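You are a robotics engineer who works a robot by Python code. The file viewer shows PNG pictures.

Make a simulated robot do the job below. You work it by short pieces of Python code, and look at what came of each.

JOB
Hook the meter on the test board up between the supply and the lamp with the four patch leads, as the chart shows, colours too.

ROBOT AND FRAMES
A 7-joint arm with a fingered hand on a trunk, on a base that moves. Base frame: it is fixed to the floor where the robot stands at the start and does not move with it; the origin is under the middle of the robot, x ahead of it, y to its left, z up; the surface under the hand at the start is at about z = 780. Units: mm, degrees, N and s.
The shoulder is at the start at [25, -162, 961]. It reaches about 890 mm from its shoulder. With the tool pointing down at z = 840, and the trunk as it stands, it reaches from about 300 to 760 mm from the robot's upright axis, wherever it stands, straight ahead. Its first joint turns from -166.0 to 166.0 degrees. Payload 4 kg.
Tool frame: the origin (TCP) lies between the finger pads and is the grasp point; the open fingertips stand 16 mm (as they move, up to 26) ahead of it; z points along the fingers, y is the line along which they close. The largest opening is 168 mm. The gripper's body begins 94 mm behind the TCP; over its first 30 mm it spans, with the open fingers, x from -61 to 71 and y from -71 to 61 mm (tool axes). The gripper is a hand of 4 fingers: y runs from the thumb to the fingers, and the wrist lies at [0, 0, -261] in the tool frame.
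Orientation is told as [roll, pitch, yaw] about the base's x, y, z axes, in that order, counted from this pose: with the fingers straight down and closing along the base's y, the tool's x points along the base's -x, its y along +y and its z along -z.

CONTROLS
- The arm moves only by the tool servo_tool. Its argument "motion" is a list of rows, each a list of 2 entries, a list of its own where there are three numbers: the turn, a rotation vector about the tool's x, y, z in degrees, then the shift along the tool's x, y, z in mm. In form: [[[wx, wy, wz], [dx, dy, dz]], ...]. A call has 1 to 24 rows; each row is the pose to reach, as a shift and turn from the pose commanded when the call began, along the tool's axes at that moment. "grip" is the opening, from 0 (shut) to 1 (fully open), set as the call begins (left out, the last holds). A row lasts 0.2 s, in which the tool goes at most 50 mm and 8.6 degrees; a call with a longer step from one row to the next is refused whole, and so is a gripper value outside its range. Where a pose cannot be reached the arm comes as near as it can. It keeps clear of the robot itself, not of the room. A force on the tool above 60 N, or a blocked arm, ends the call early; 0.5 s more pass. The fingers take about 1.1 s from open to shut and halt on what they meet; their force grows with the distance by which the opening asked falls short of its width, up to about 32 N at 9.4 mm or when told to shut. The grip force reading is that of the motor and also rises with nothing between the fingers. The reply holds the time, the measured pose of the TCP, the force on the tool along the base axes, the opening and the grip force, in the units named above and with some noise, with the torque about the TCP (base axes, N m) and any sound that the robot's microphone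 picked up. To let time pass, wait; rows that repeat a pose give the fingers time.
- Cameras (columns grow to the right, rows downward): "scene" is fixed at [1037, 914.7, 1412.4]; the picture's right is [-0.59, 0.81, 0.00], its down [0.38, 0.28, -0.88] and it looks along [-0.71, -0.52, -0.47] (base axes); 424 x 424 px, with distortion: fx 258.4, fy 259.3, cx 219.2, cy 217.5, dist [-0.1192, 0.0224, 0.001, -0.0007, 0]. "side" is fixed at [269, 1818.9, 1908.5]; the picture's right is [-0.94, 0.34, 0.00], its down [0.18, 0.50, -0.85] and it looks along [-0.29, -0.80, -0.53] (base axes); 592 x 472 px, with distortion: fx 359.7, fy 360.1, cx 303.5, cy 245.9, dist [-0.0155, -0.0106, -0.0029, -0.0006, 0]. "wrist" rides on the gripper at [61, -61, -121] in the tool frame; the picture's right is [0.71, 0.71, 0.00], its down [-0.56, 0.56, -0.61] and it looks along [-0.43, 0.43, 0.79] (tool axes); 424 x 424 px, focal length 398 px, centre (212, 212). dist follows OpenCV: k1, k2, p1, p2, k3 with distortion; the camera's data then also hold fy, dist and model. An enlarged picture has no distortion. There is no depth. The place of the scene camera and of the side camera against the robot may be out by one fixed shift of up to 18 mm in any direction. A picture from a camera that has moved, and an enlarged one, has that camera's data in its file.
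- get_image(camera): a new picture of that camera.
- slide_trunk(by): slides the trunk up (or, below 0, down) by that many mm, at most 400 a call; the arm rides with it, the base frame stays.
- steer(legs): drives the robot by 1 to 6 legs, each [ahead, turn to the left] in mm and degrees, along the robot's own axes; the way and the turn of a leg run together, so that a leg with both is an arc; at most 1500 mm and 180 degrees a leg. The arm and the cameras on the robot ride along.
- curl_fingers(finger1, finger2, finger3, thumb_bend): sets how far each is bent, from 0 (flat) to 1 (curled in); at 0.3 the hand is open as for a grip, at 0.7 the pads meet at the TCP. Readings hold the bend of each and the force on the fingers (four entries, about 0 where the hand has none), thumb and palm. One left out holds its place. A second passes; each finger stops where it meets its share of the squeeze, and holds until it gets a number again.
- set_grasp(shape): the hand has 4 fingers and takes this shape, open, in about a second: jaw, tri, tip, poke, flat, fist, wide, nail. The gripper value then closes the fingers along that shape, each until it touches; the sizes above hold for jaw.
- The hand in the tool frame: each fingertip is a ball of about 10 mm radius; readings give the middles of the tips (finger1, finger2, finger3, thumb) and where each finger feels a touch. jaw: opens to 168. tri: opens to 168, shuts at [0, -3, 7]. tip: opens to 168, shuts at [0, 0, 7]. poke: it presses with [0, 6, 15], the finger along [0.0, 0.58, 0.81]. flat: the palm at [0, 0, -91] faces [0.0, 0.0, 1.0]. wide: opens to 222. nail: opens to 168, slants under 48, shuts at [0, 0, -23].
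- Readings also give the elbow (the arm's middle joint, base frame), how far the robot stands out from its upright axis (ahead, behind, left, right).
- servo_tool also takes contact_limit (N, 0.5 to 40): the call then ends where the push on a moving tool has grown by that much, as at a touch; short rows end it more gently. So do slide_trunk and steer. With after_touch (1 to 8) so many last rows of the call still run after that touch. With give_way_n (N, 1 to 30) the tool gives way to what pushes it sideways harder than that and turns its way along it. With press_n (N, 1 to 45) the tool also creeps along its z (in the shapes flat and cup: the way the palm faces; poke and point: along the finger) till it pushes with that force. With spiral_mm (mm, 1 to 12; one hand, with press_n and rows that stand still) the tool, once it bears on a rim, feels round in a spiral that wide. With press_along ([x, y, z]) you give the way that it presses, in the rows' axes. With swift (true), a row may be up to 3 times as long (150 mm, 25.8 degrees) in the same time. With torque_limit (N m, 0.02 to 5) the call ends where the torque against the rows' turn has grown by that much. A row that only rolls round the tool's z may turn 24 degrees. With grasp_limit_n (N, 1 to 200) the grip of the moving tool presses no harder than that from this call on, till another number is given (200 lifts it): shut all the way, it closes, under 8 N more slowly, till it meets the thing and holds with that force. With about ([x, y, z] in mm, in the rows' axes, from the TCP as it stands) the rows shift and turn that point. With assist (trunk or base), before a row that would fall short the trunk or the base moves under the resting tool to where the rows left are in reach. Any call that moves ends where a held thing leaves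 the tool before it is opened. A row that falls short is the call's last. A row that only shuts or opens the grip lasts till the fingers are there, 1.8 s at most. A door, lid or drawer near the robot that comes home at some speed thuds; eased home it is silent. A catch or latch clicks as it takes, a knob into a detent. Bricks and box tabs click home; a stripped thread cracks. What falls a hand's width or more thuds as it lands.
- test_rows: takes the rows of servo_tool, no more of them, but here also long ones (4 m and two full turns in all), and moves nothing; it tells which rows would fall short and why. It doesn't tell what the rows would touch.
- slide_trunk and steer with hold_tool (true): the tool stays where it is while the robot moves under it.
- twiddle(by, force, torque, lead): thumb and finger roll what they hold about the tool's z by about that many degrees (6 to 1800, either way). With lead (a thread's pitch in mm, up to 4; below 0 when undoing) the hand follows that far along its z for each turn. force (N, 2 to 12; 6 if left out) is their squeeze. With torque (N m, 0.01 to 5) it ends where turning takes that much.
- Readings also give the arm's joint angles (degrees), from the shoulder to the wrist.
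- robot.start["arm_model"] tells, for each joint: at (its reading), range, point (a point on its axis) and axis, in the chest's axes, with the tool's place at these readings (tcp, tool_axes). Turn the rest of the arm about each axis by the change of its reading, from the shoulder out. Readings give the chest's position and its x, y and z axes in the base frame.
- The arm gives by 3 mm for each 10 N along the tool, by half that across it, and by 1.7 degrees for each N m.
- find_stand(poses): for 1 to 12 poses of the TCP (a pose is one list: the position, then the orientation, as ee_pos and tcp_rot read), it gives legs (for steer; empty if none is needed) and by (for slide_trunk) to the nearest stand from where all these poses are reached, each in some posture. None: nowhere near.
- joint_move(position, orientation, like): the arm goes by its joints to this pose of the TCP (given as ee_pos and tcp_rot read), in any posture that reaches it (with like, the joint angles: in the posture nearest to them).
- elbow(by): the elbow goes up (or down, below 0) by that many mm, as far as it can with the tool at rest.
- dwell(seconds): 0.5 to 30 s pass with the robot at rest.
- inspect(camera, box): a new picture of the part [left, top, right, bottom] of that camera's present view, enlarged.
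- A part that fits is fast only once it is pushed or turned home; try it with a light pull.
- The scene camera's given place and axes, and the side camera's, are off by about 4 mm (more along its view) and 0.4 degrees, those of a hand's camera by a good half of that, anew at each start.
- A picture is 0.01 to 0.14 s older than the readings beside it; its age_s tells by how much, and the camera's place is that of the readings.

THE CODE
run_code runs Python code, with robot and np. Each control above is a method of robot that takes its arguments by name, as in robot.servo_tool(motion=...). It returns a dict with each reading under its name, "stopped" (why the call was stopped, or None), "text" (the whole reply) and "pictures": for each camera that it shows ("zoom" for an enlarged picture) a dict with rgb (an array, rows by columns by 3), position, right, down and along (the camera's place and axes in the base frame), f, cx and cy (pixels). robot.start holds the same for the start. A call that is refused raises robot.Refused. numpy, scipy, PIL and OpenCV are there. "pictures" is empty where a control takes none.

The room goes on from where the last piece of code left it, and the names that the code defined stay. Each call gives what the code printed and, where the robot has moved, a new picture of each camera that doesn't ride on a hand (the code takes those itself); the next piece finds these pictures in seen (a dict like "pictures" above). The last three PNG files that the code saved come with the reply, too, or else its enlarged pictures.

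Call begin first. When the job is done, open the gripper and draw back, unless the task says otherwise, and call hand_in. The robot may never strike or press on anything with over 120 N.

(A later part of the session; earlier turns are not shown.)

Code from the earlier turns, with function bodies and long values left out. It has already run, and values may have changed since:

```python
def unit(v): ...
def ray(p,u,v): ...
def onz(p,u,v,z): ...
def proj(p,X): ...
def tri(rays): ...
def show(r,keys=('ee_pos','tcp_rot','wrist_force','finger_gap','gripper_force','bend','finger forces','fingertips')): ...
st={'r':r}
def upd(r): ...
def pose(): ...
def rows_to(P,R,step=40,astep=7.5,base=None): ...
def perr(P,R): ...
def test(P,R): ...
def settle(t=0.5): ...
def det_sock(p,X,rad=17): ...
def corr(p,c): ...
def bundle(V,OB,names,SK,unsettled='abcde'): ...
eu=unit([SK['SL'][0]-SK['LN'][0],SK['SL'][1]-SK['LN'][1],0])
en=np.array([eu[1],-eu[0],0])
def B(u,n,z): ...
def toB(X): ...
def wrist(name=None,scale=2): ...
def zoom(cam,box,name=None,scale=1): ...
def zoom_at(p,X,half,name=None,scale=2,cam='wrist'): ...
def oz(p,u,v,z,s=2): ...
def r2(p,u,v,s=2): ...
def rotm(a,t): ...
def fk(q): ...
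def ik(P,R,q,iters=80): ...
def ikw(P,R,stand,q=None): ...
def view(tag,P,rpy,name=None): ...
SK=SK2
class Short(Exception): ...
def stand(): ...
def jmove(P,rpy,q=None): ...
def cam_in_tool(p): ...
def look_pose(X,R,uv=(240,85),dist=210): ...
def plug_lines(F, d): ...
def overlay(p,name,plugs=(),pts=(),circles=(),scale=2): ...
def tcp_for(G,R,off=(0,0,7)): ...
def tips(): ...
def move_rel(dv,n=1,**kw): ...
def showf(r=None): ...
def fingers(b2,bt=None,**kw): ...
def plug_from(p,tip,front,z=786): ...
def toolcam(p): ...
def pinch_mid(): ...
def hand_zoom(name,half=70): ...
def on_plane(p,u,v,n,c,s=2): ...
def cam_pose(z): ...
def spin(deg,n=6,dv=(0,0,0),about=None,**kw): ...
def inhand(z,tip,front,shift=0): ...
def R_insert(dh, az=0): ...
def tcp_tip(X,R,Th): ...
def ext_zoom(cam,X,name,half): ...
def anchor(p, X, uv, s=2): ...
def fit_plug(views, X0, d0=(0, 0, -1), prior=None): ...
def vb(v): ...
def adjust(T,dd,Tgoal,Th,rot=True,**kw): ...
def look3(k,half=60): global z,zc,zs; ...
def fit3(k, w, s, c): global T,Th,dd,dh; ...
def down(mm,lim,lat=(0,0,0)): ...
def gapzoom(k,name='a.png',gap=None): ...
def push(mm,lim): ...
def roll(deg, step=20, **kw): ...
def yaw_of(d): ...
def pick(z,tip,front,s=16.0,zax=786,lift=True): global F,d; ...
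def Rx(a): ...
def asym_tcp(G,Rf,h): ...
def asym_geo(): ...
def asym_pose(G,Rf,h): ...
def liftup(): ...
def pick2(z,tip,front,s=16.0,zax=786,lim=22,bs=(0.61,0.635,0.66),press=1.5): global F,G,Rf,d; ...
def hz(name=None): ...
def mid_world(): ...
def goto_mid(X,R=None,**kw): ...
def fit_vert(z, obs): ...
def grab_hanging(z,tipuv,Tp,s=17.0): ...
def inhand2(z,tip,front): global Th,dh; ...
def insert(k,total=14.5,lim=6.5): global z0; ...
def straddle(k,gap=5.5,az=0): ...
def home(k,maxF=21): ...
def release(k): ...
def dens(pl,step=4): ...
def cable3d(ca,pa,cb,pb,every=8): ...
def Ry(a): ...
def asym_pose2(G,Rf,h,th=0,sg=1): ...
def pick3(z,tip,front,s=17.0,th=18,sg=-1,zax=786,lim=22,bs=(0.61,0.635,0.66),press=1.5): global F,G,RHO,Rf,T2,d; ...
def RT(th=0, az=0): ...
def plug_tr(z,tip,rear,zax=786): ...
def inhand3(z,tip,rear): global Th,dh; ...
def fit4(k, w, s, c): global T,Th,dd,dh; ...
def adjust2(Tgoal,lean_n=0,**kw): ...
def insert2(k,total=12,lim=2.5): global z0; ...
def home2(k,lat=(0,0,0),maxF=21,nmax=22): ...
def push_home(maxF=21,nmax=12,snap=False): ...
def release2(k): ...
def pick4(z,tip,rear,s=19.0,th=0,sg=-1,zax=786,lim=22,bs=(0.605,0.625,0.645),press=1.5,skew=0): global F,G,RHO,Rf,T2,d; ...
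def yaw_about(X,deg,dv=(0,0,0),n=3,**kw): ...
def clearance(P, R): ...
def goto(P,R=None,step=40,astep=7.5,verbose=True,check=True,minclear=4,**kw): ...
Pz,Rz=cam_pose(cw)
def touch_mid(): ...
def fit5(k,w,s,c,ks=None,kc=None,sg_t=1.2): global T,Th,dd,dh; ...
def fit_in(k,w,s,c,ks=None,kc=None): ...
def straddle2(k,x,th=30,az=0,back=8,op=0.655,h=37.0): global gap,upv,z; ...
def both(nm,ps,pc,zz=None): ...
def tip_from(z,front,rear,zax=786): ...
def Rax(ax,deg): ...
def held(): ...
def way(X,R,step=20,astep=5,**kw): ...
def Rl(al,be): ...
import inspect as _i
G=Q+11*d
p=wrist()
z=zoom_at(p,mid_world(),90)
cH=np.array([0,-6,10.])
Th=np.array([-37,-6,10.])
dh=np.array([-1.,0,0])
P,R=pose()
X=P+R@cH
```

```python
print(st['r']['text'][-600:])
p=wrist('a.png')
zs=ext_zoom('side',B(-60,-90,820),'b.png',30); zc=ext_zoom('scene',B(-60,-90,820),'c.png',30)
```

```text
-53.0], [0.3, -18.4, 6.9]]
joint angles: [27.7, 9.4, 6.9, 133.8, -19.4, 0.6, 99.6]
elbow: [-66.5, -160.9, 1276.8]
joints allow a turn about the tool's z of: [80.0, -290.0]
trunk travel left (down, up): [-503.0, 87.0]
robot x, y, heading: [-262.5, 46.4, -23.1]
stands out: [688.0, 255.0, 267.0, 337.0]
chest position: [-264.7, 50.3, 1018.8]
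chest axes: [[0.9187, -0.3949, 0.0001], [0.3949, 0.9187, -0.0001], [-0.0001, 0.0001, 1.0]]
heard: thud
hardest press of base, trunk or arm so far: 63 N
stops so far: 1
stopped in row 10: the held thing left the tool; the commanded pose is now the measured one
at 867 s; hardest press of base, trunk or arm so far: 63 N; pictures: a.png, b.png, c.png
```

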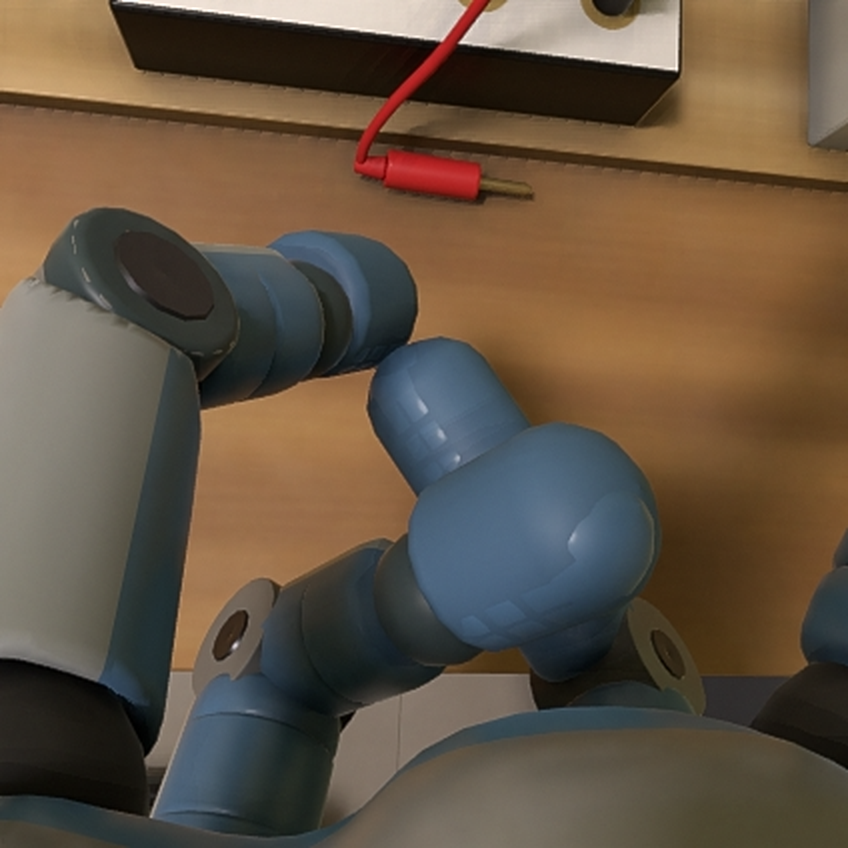

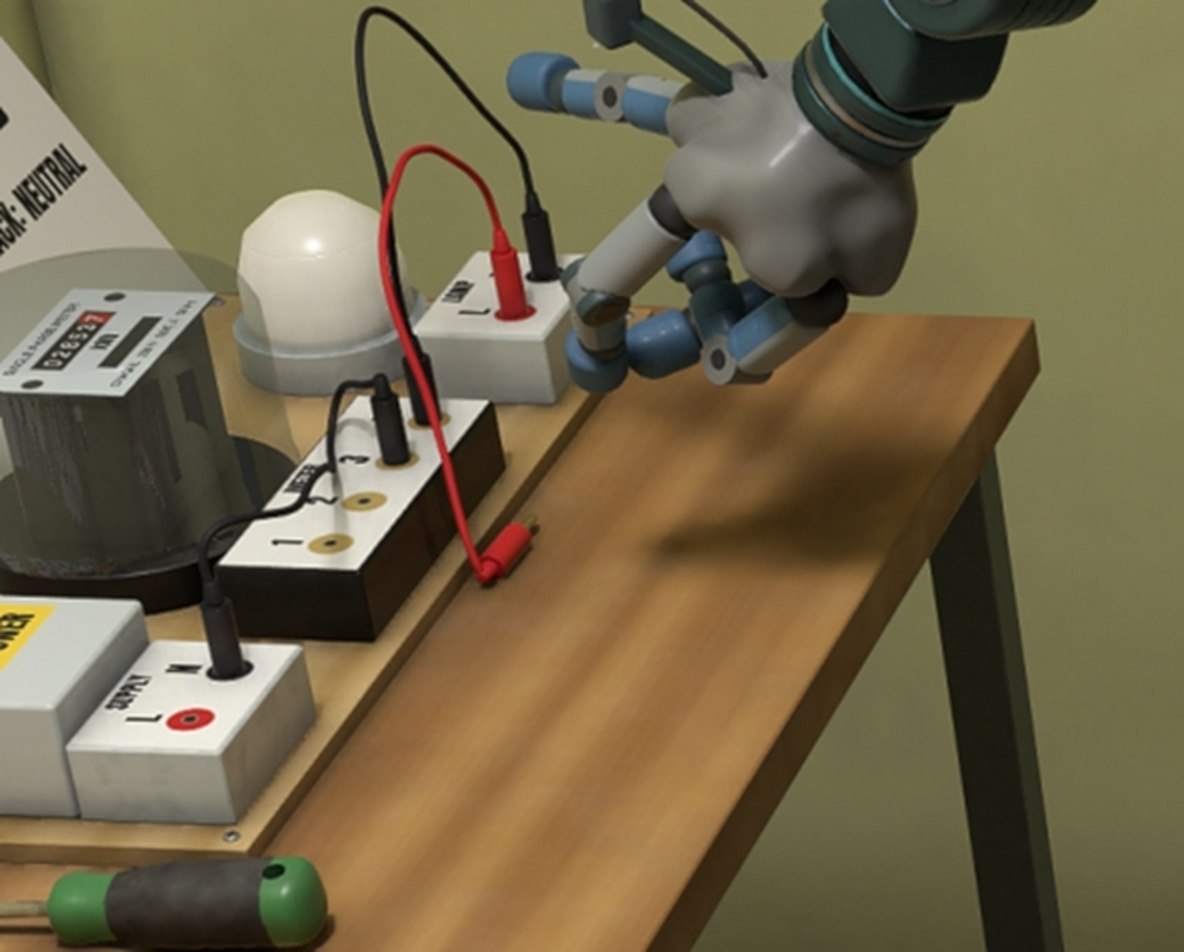

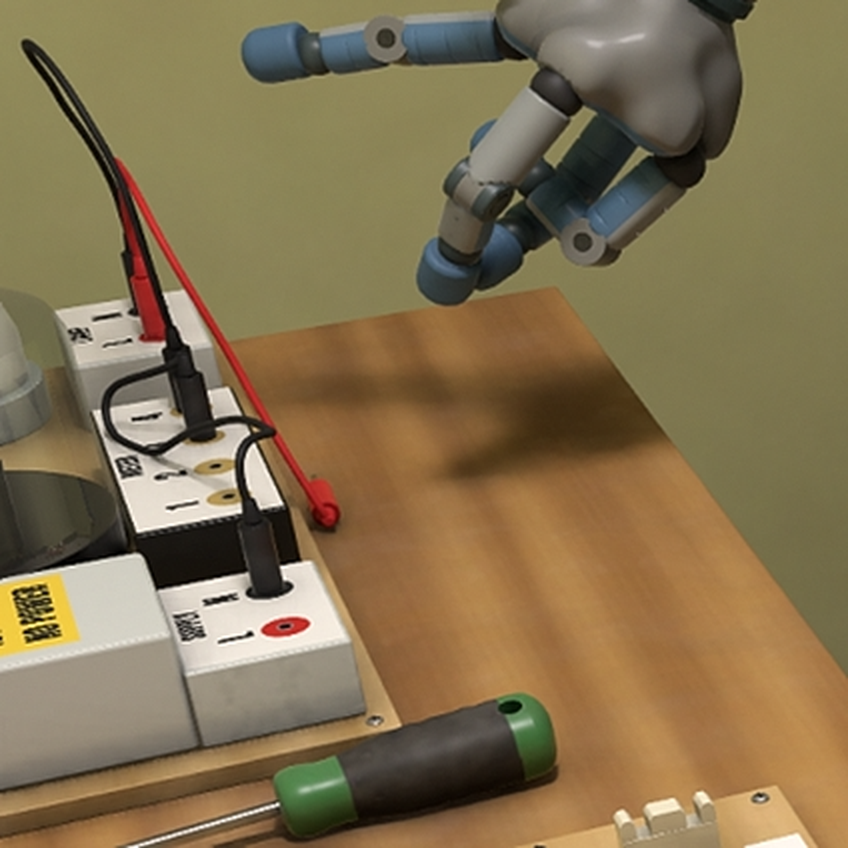

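```python
ca=anchor(zs,SK['M2'],(365,501)); cb=anchor(zc,SK['M2'],(215,466))
pa=[(483,573),(467,535),(452,490),(437,430),(415,370),(395,315),(385,260),(388,205),(402,165),(425,148),(460,163),(487,195),(499,230)]
pb=[(327,517),(300,480),(270,430),(235,375),(200,315),(165,245),(135,190),(119,162),(122,200),(132,245)]
C3=cable3d(ca,pa,cb,pb,every=10)
print('wrist: tip',toB(oz(p,532,191,786)),'rear',toB(oz(p,387,168,786)),'hinge',toB(oz(p,360,164,786)))
pw=[(360,164),(364,143),(385,112),(420,76),(452,42),(482,0)]
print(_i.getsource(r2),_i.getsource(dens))
cable3d(ca,pa[:4],p,pw,every=4)
```

```text
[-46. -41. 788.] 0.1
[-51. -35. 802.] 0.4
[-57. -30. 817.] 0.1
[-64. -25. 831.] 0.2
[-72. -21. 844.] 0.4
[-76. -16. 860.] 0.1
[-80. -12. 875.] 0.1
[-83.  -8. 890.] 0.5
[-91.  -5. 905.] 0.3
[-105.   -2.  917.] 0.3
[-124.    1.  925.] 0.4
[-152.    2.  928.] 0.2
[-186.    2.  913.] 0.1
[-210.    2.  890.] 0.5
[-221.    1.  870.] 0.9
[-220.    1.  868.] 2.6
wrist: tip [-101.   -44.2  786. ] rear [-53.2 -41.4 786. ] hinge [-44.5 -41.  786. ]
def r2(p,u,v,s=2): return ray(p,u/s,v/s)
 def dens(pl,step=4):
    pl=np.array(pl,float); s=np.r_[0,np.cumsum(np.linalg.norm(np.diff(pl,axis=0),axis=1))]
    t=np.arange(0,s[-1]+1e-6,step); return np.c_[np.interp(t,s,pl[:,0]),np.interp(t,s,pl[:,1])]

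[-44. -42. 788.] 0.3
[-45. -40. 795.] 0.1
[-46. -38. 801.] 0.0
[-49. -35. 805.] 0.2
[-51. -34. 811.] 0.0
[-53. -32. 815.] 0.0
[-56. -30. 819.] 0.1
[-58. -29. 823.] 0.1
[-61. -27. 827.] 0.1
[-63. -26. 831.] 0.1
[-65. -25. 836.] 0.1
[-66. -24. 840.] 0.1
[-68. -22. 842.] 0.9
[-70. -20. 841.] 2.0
at 867 s; hardest press of base, trunk or arm so far: 63 N; pictures: none, as the robot has not moved
```

```python
def RTr(th,az,ro): return Rax(en,ro)@RT(th,az)
for ro in (5,-5): print(ro,vb(RTr(40,0,ro)[:,1]))
ro=5 if RTr(40,0,5)[2,1]<0 else -5
Rg=RTr(40,0,ro); Xc=B(-52.5,-33,811.5)
fingers(0.655,0.655)
goto(tcp_for(Xc-70*Rg[:,2]+[0,0,20],Rg),Rg,30,6); goto(tcp_for(Xc-25*Rg[:,2],Rg),Rg,10,6,contact_limit=3); settle(); showf()
p=wrist(); z=zoom_at(p,Xc,110); overlay(z,'a.png',pts=[Xc,mid_world()])
zs=ext_zoom('side',B(-60,-40,840),'b.png',18); zc=ext_zoom('scene',B(-60,-40,840),'c.png',18)
```

```text
5 [-1.   0.  -0.1]
-5 [-1.   0.   0.1]
F [0.1, 0.8, -0.5] gf 0.0 bend 0.65 0.65 ff [0.0, 0.0, 0.0, 0.0, 0.0, 0.0] tips [0.2, 19.4, 6.7] [0.4, -19.7, 7.4] z 875.8 889.3 touch [] 
goto [ 231.9 -432.9  880.8] err [ 0.4 -0.3 -1.1] 0.2 F [-0.6, 0.0, -0.1] q [37.8, 1.7, 18.0, 128.6, -31.8, -6.8, 61.5] 
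goto [ 264.5 -444.5  832. ] err [-0.1  0.5  1.3] 0.3 F [0.8, 0.1, 0.6] q [35.2, 1.4, 31.2, 121.1, -30.9, -12.8, 60.3] 
F [-0.4, -0.1, -0.7] gf 0.0 bend 0.65 0.65 ff [0.0, 0.1, 0.0, 0.0, 0.1, 0.0] tips [-1.4, 19.4, 7.3] [0.4, -19.7, 7.4] z 823.3 828.0 touch []
at 873 s; hardest press of base, trunk or arm so far: 63 N; pictures: scene, side, a.png, b.png, c.png
```

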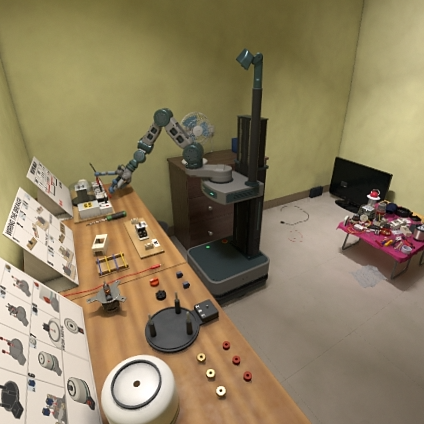

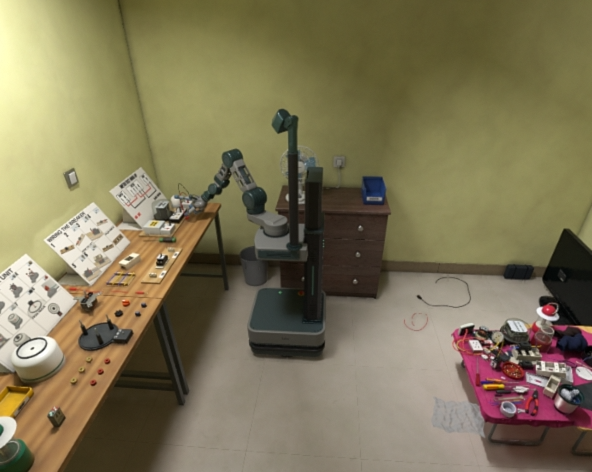

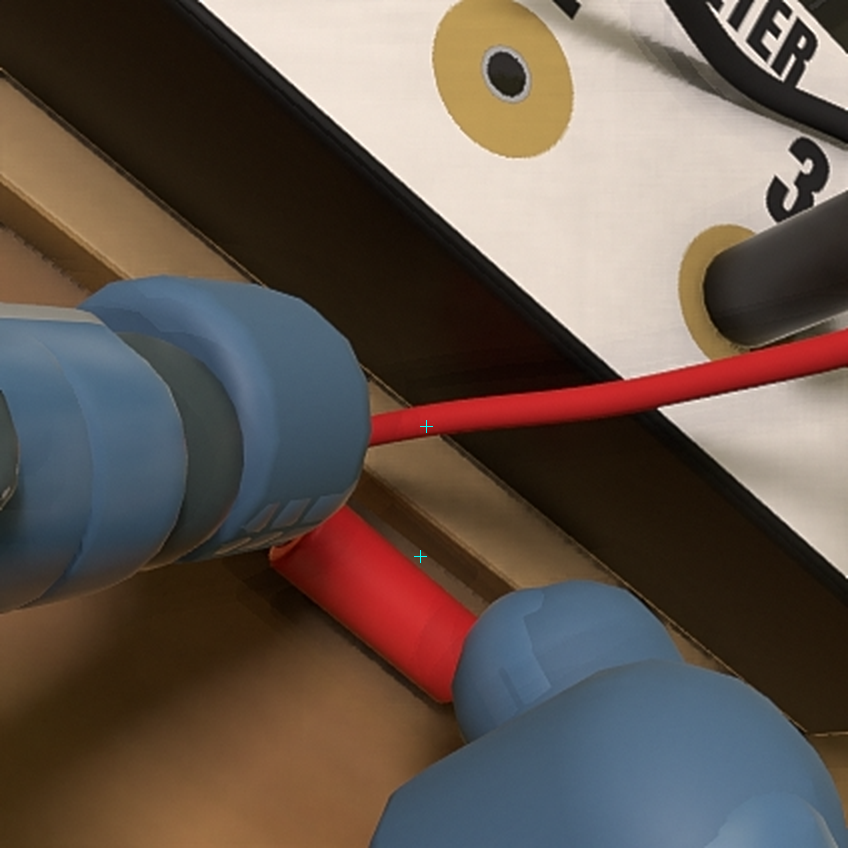

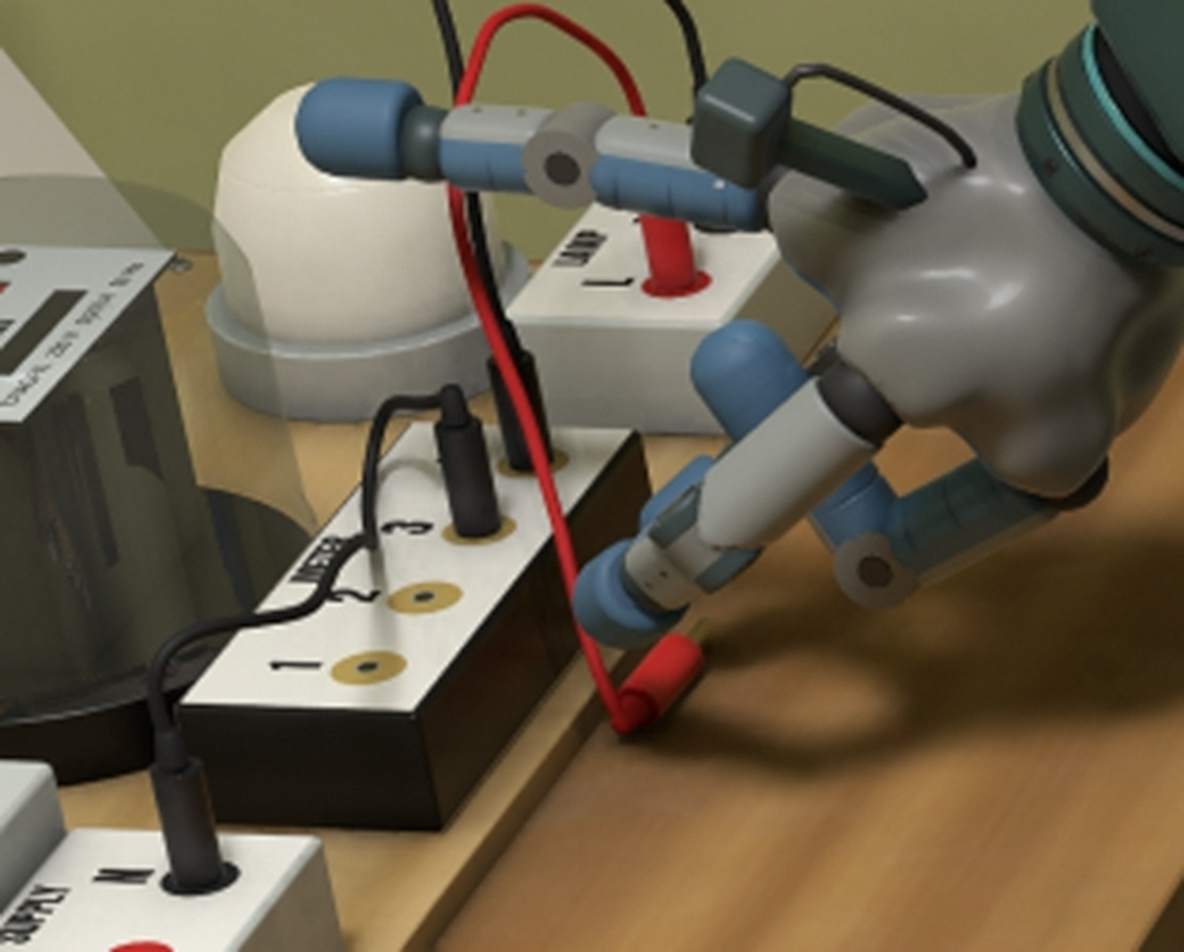

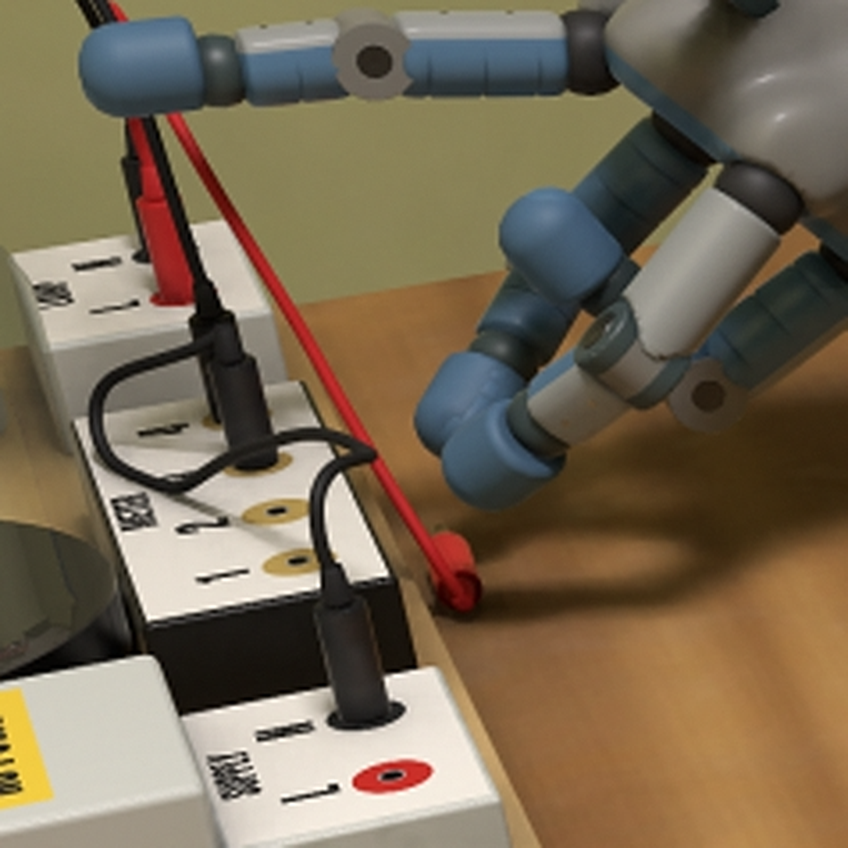

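```python
goto(tcp_for(Xc+0.5*en,Rg),Rg,4,6,contact_limit=2.5); settle(); showf(); print(vb(mid_world()-Xc))
p=wrist(); z=zoom_at(p,Xc,110); overlay(z,'a.png',pts=[Xc,mid_world()])
fingers(0.685); fingers(0.708); settle(0.5); showf()
p=wrist(); z=zoom_at(p,Xc,110); overlay(z,'b.png',pts=[Xc,mid_world()])
zc=ext_zoom('scene',B(-60,-40,840),'c.png',18)
```

```text
goto [ 283.1 -451.1  816. ] err [-1.1  0.4  1.6] 0.3 F [-0.3, 1.0, -0.4] q [33.5, 1.5, 35.9, 116.5, -29.8, -13.5, 61.6] 
F [-0.1, -0.4, -0.2] gf 0.1 bend 0.65 0.65 ff [0.0, 0.1, 0.1, 0.0, 0.0, 0.0] tips [-1.4, 19.4, 7.3] [0.4, -19.7, 7.4] z 807.3 812.0 touch [] 
[ 0.1  1.6 -1.9]
F [-0.5, -0.5, 0.0] gf 0.0 bend 0.68 0.68 ff [0.0, 0.1, 0.0, 0.0, 0.0, 0.0] tips [0.4, 12.7, 7.4] [0.0, -13.6, 6.6] z 809.3 811.7 touch [] 
F [-0.7, 1.0, -0.1] gf 0.0 bend 0.7 0.7 ff [0.1, 0.1, 0.0, 0.0, 0.3, 0.1] tips [-0.2, 9.0, 6.7] [0.3, -11.2, 6.9] z 809.6 811.6 touch [[6.2, -12.4, 17.9]] 
F [0.3, -0.1, -1.4] gf 0.3 bend 0.69 0.7 ff [0.0, 0.1, 0.0, 0.0, 0.0, 0.0] tips [0.3, 11.0, 7.6] [0.0, -9.5, 6.9] z 809.2 811.2 touch []
at 878 s; hardest press of base, trunk or arm so far: 63 N; pictures: scene, side, a.png, b.png, c.png
```

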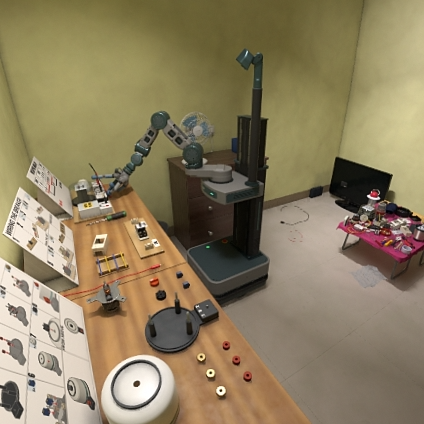

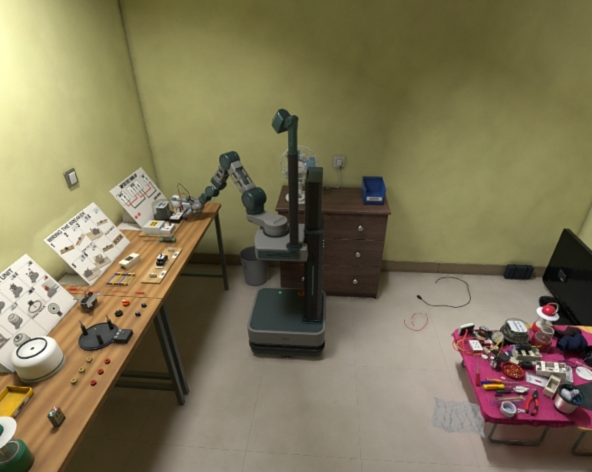

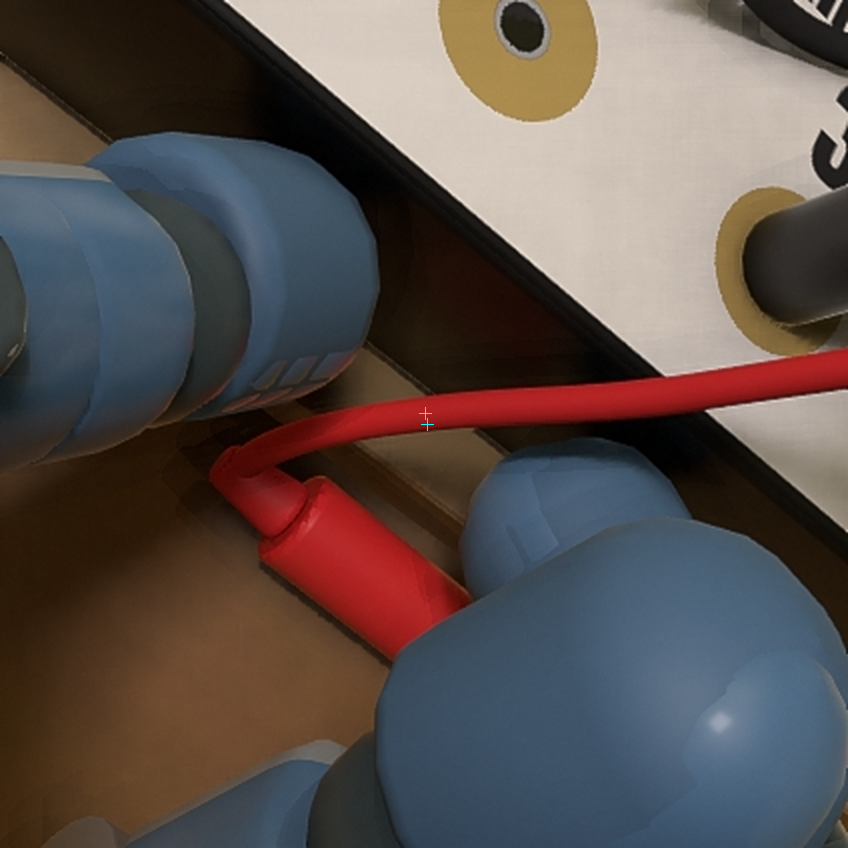

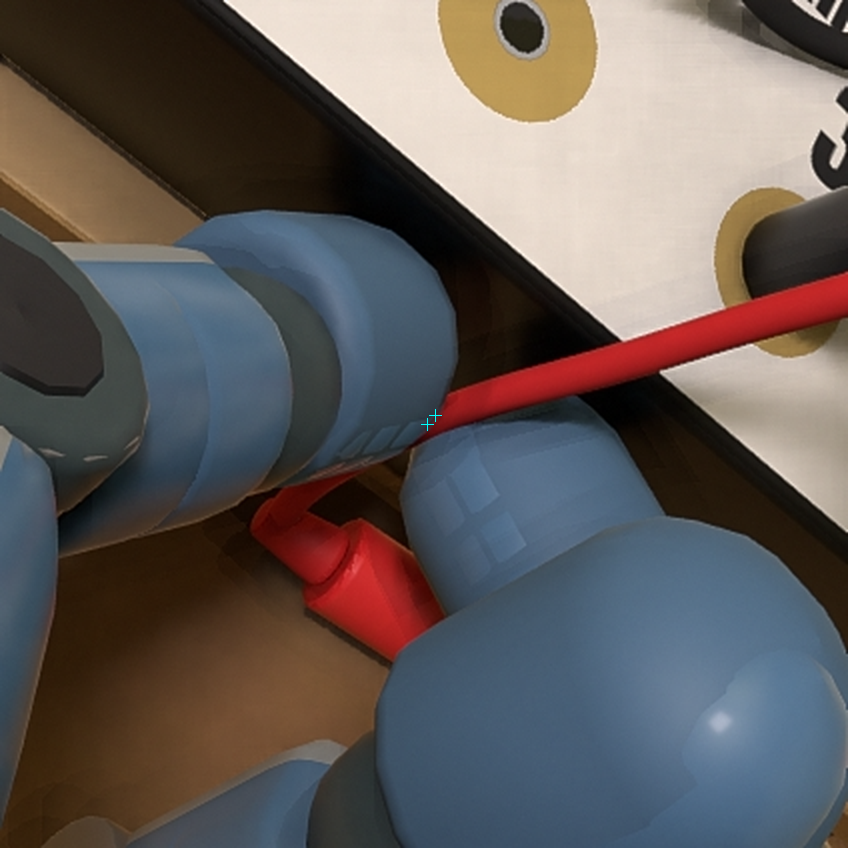

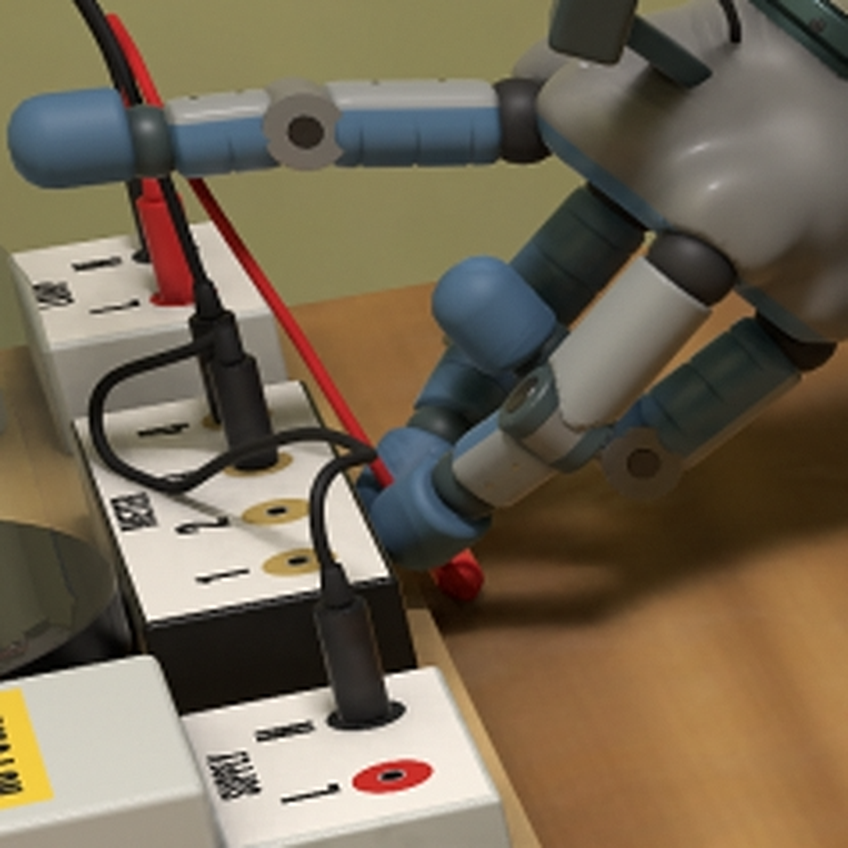

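```python
fingers(0.725); settle(0.5); showf(); print(st['r']['text'][:900])
move_rel(np.array([0,0,8.])-2*en,3); settle(); showf()
p=wrist(); z=zoom_at(p,mid_world(),110); overlay(z,'a.png',pts=[mid_world()])
zs=ext_zoom('side',B(-60,-40,840),'b.png',18);zc=ext_zoom('scene',B(-60,-40,840),'c.png',18)
```

```text
F [-0.4, 0.0, -0.2] gf 0.0 bend 0.7 0.71 ff [0.0, 0.1, 0.0, 0.1, 0.1, 0.1] tips [0.1, 10.3, 6.2] [-0.3, -10.0, 6.5] z 810.0 811.3 touch [] 
F [-1.1, 0.1, 0.2] gf 0.0 bend 0.7 0.71 ff [0.1, 0.1, 0.0, 0.0, 0.0, 0.0] tips [0.1, 10.3, 6.2] [-0.3, -10.0, 6.5] z 810.0 811.3 touch [] 
clock: 879.5
ee_pos: [284.1, -451.7, 814.8]
tcp_rot: [-7.7, 49.7, 150.6]
wrist_force: [-1.1, 0.1, 0.2]
mean force: [0.38, -0.31, -0.45]
ft_torque: [0.0, 0.0, 0.02]
finger_gap: 113.5
gripper_force: 0.0
shape: fingers
bend: [0.0, 0.7, 1.0, 0.71]
finger forces: [0.1, 0.1, 0.0, 0.0, 0.0, 0.0]
fingertips: [[125.9, 0.1, -15.3], [0.1, 10.3, 6.2], [23.7, -0.4, -53.0], [-0.3, -10.0, 6.5]]
joint angles: [33.5, 1.5, 35.9, 116.5, -29.8, -13.5, 61.6]
elbow: [-22.0, -270.3, 1211.1]
trunk travel left (down, up): [-503.0, 87.0]
robot x, y, heading: [-262.6, 46.4, -23.1]
stands out: [780.0, 255.0, 267.0, 328.0]
chest position: [-264.6, 50.2, 1018.8]
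chest axes: [[0.9187, -0.3949, 0.0], [0.3949, 0.9187, 0.0001], [0.0, -0.0001, 1.0]]
hardest press of base, trunk or arm so far: 63 N
stops so far: 1
F [0.5, 1.1, 0.3] gf 0.1 bend 0.7 0.71 ff [0.1, 0.1, 0.0, 0.0, 0.0, 0.0] tips [0.1, 10.3, 6.2] [-0.3, -10.0, 6.5] z 819.9 821.2 touch []
at 881 s; hardest press of base, trunk or arm so far: 63 N; pictures: scene, side, a.png, b.png, c.png
```

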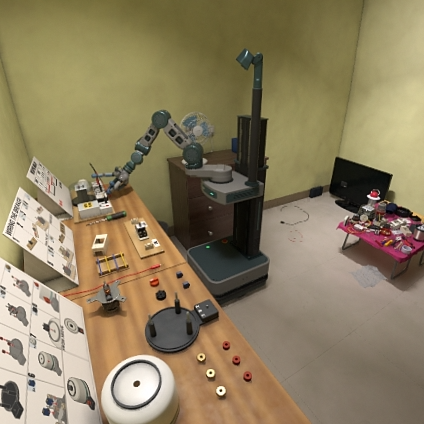

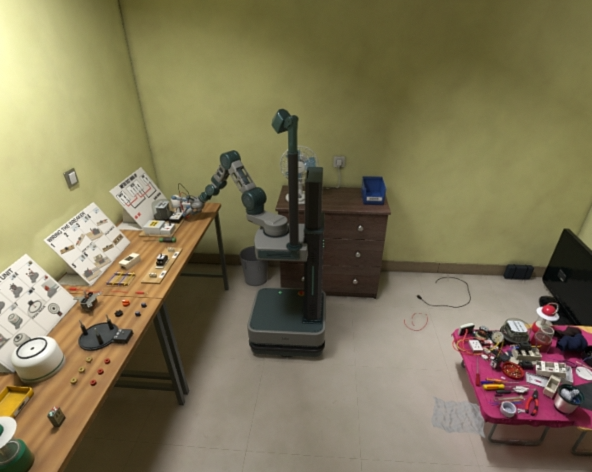

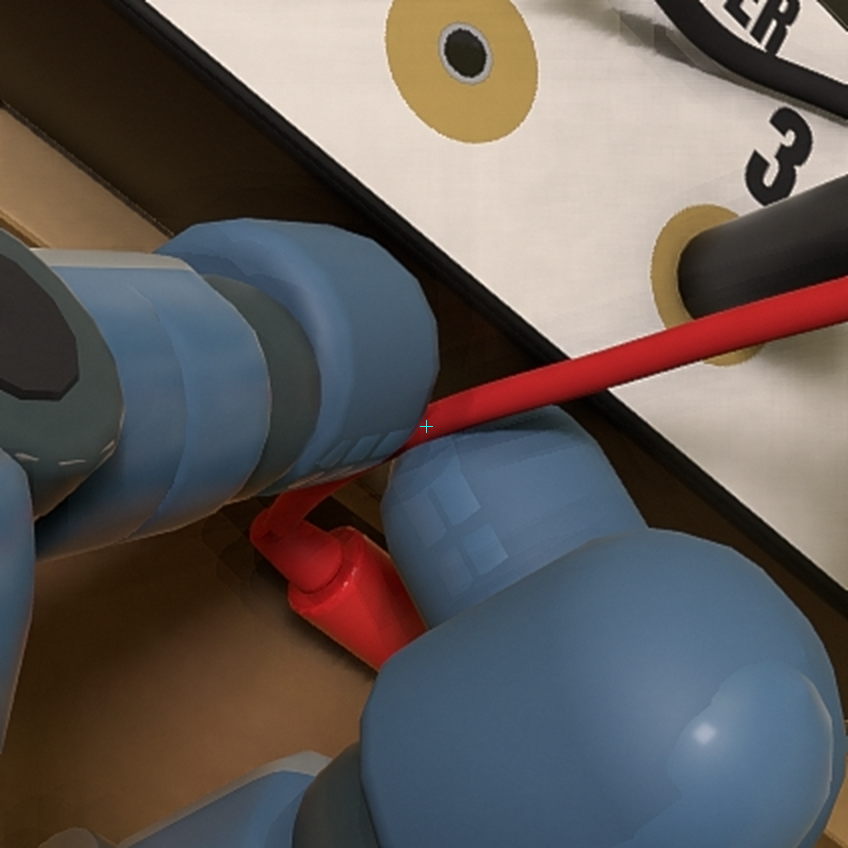

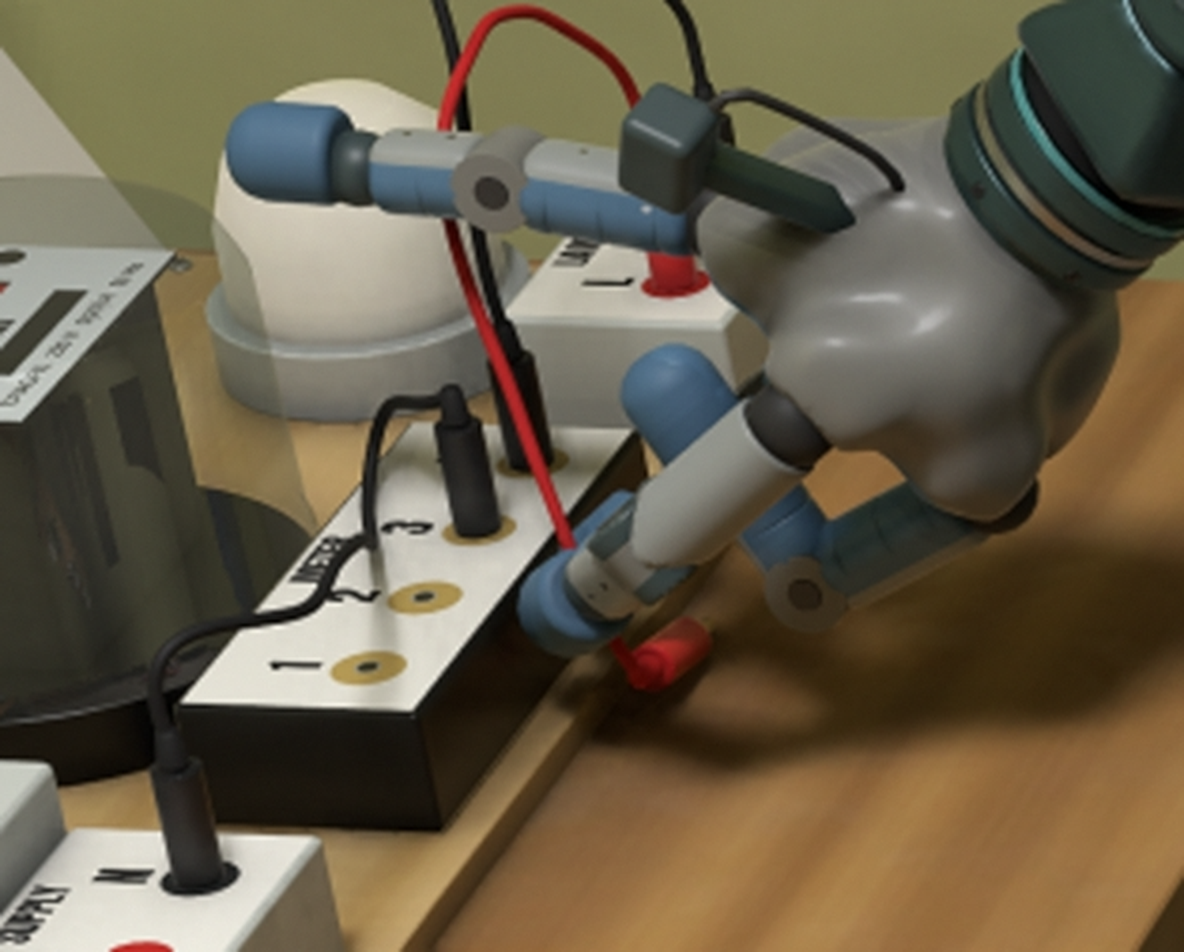

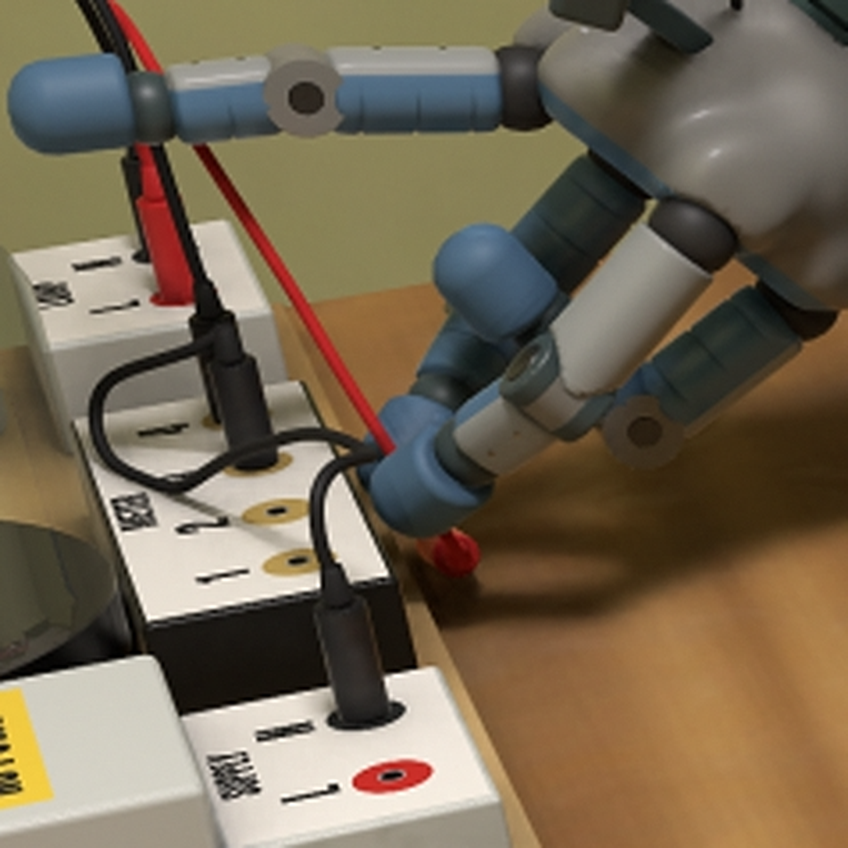

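```python
move_rel(np.array([0,0,30.])-8*en-5*eu,8); showf()
move_rel(np.array([0,0,30.])-8*en,8); upd(robot.dwell(seconds=1.5)); showf()
p=wrist(); z=zoom_at(p,mid_world()-[0,0,35],150); overlay(z,'a.png',pts=[mid_world()])
zs=ext_zoom('side',B(-60,-40,840),'b.png',18);zc=ext_zoom('scene',B(-60,-40,840),'c.png',18)
```

```text
F [-0.4, -0.3, -0.1] gf 0.1 bend 0.7 0.71 ff [0.0, 0.0, 0.0, 0.1, 0.0, 0.0] tips [0.1, 10.3, 6.2] [-0.3, -10.0, 6.5] z 849.6 850.9 touch [] 
F [0.0, 0.1, -0.7] gf 0.1 bend 0.7 0.71 ff [0.0, 0.0, 0.0, 0.1, 0.0, 0.0] tips [0.1, 10.3, 6.2] [-0.3, -10.0, 6.5] z 878.8 880.1 touch []
at 886 s; hardest press of base, trunk or arm so far: 63 N; pictures: scene, side, a.png, b.png, c.png
```

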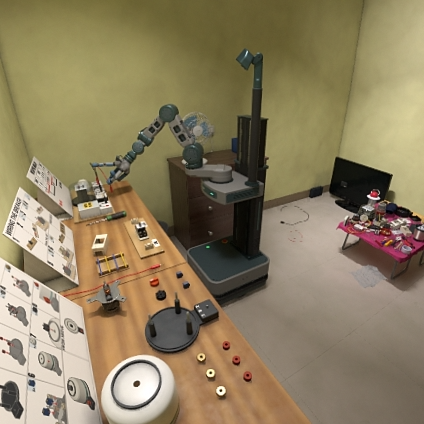

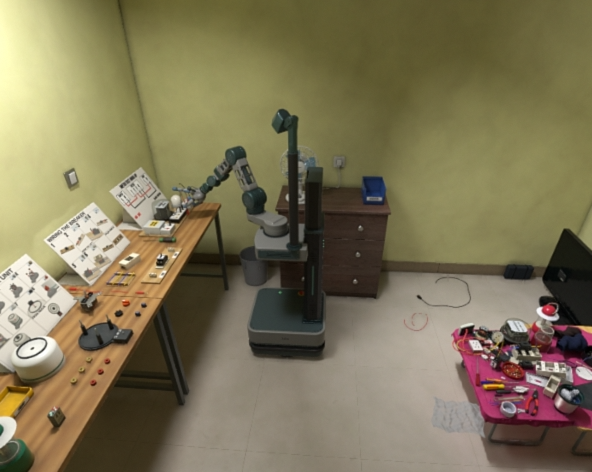

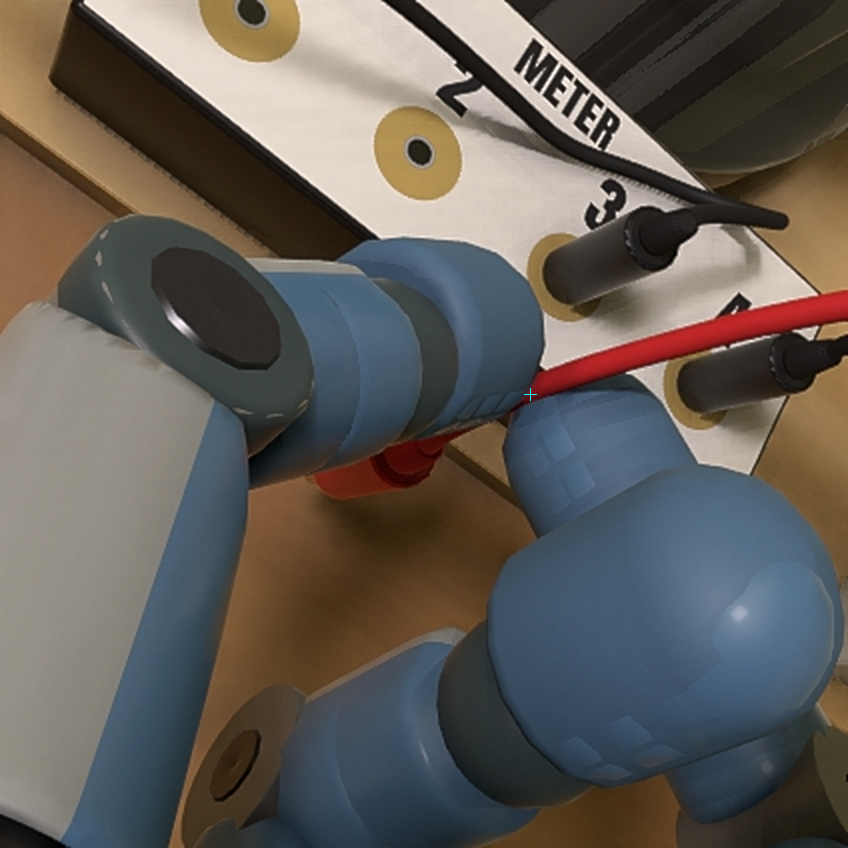

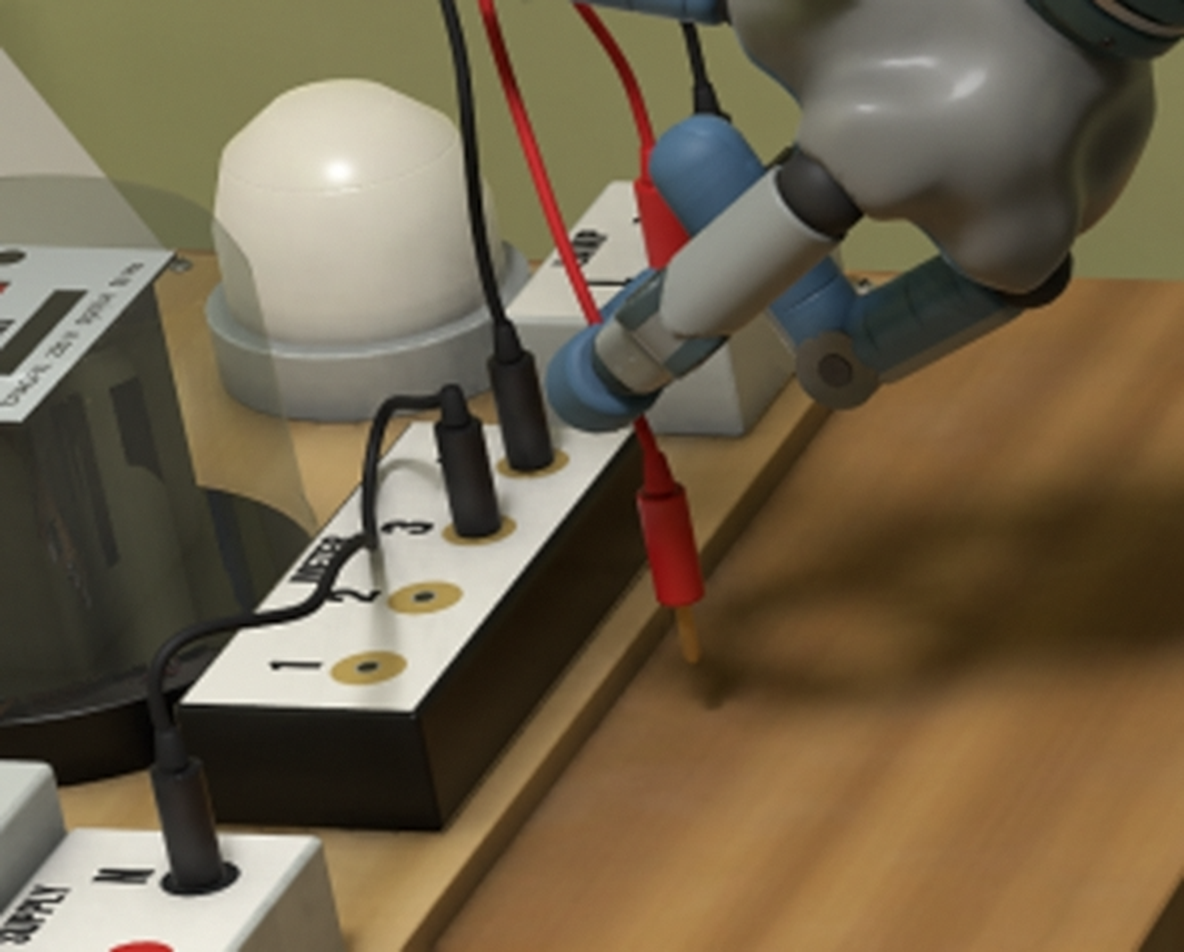

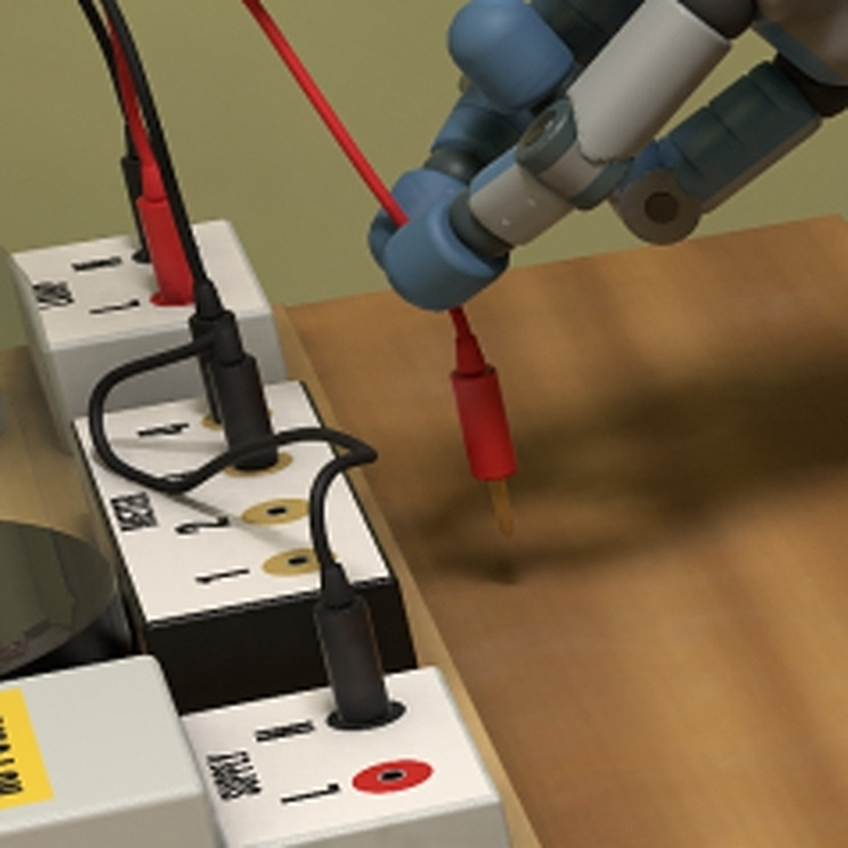

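```python
Rg=RTr(25,0,17)
X=mid_world(); print(toB(X))
goto(tcp_for(B(-48,-40,922),Rg),Rg,5,2); upd(robot.dwell(seconds=2)); showf()
def look4(k,half=90,hh=25):
    global z,zs,zc
    p=wrist(); z=zoom_at(p,SK[k]+[0,0,12],half)
    zs=ext_zoom('side',SK[k]+[0,0,hh],None,14); zc=ext_zoom('scene',SK[k]+[0,0,hh],None,14)
    overlay(z,'a.png',circles=[(SK[k],9)]); overlay(zs,'b.png'); overlay(zc,'c.png')
look4('M2',150)
```

```text
[-57.1 -50.8 879.4]
goto [ 276.9 -444.   924.8] err [ 1.5  2.1 -0.9] 0.5 F [-0.9, 0.6, -0.3] q [38.8, 3.5, 25.6, 124.5, -47.2, -18.5, 65.0] 
F [-0.1, -0.5, -0.5] gf 0.0 bend 0.7 0.71 ff [0.0, 0.1, 0.0, 0.1, 0.1, 0.1] tips [0.1, 10.3, 6.2] [-0.3, -10.0, 6.5] z 920.0 925.6 touch []
at 891 s; hardest press of base, trunk or arm so far: 63 N; pictures: scene, side, a.png, b.png, c.png
```

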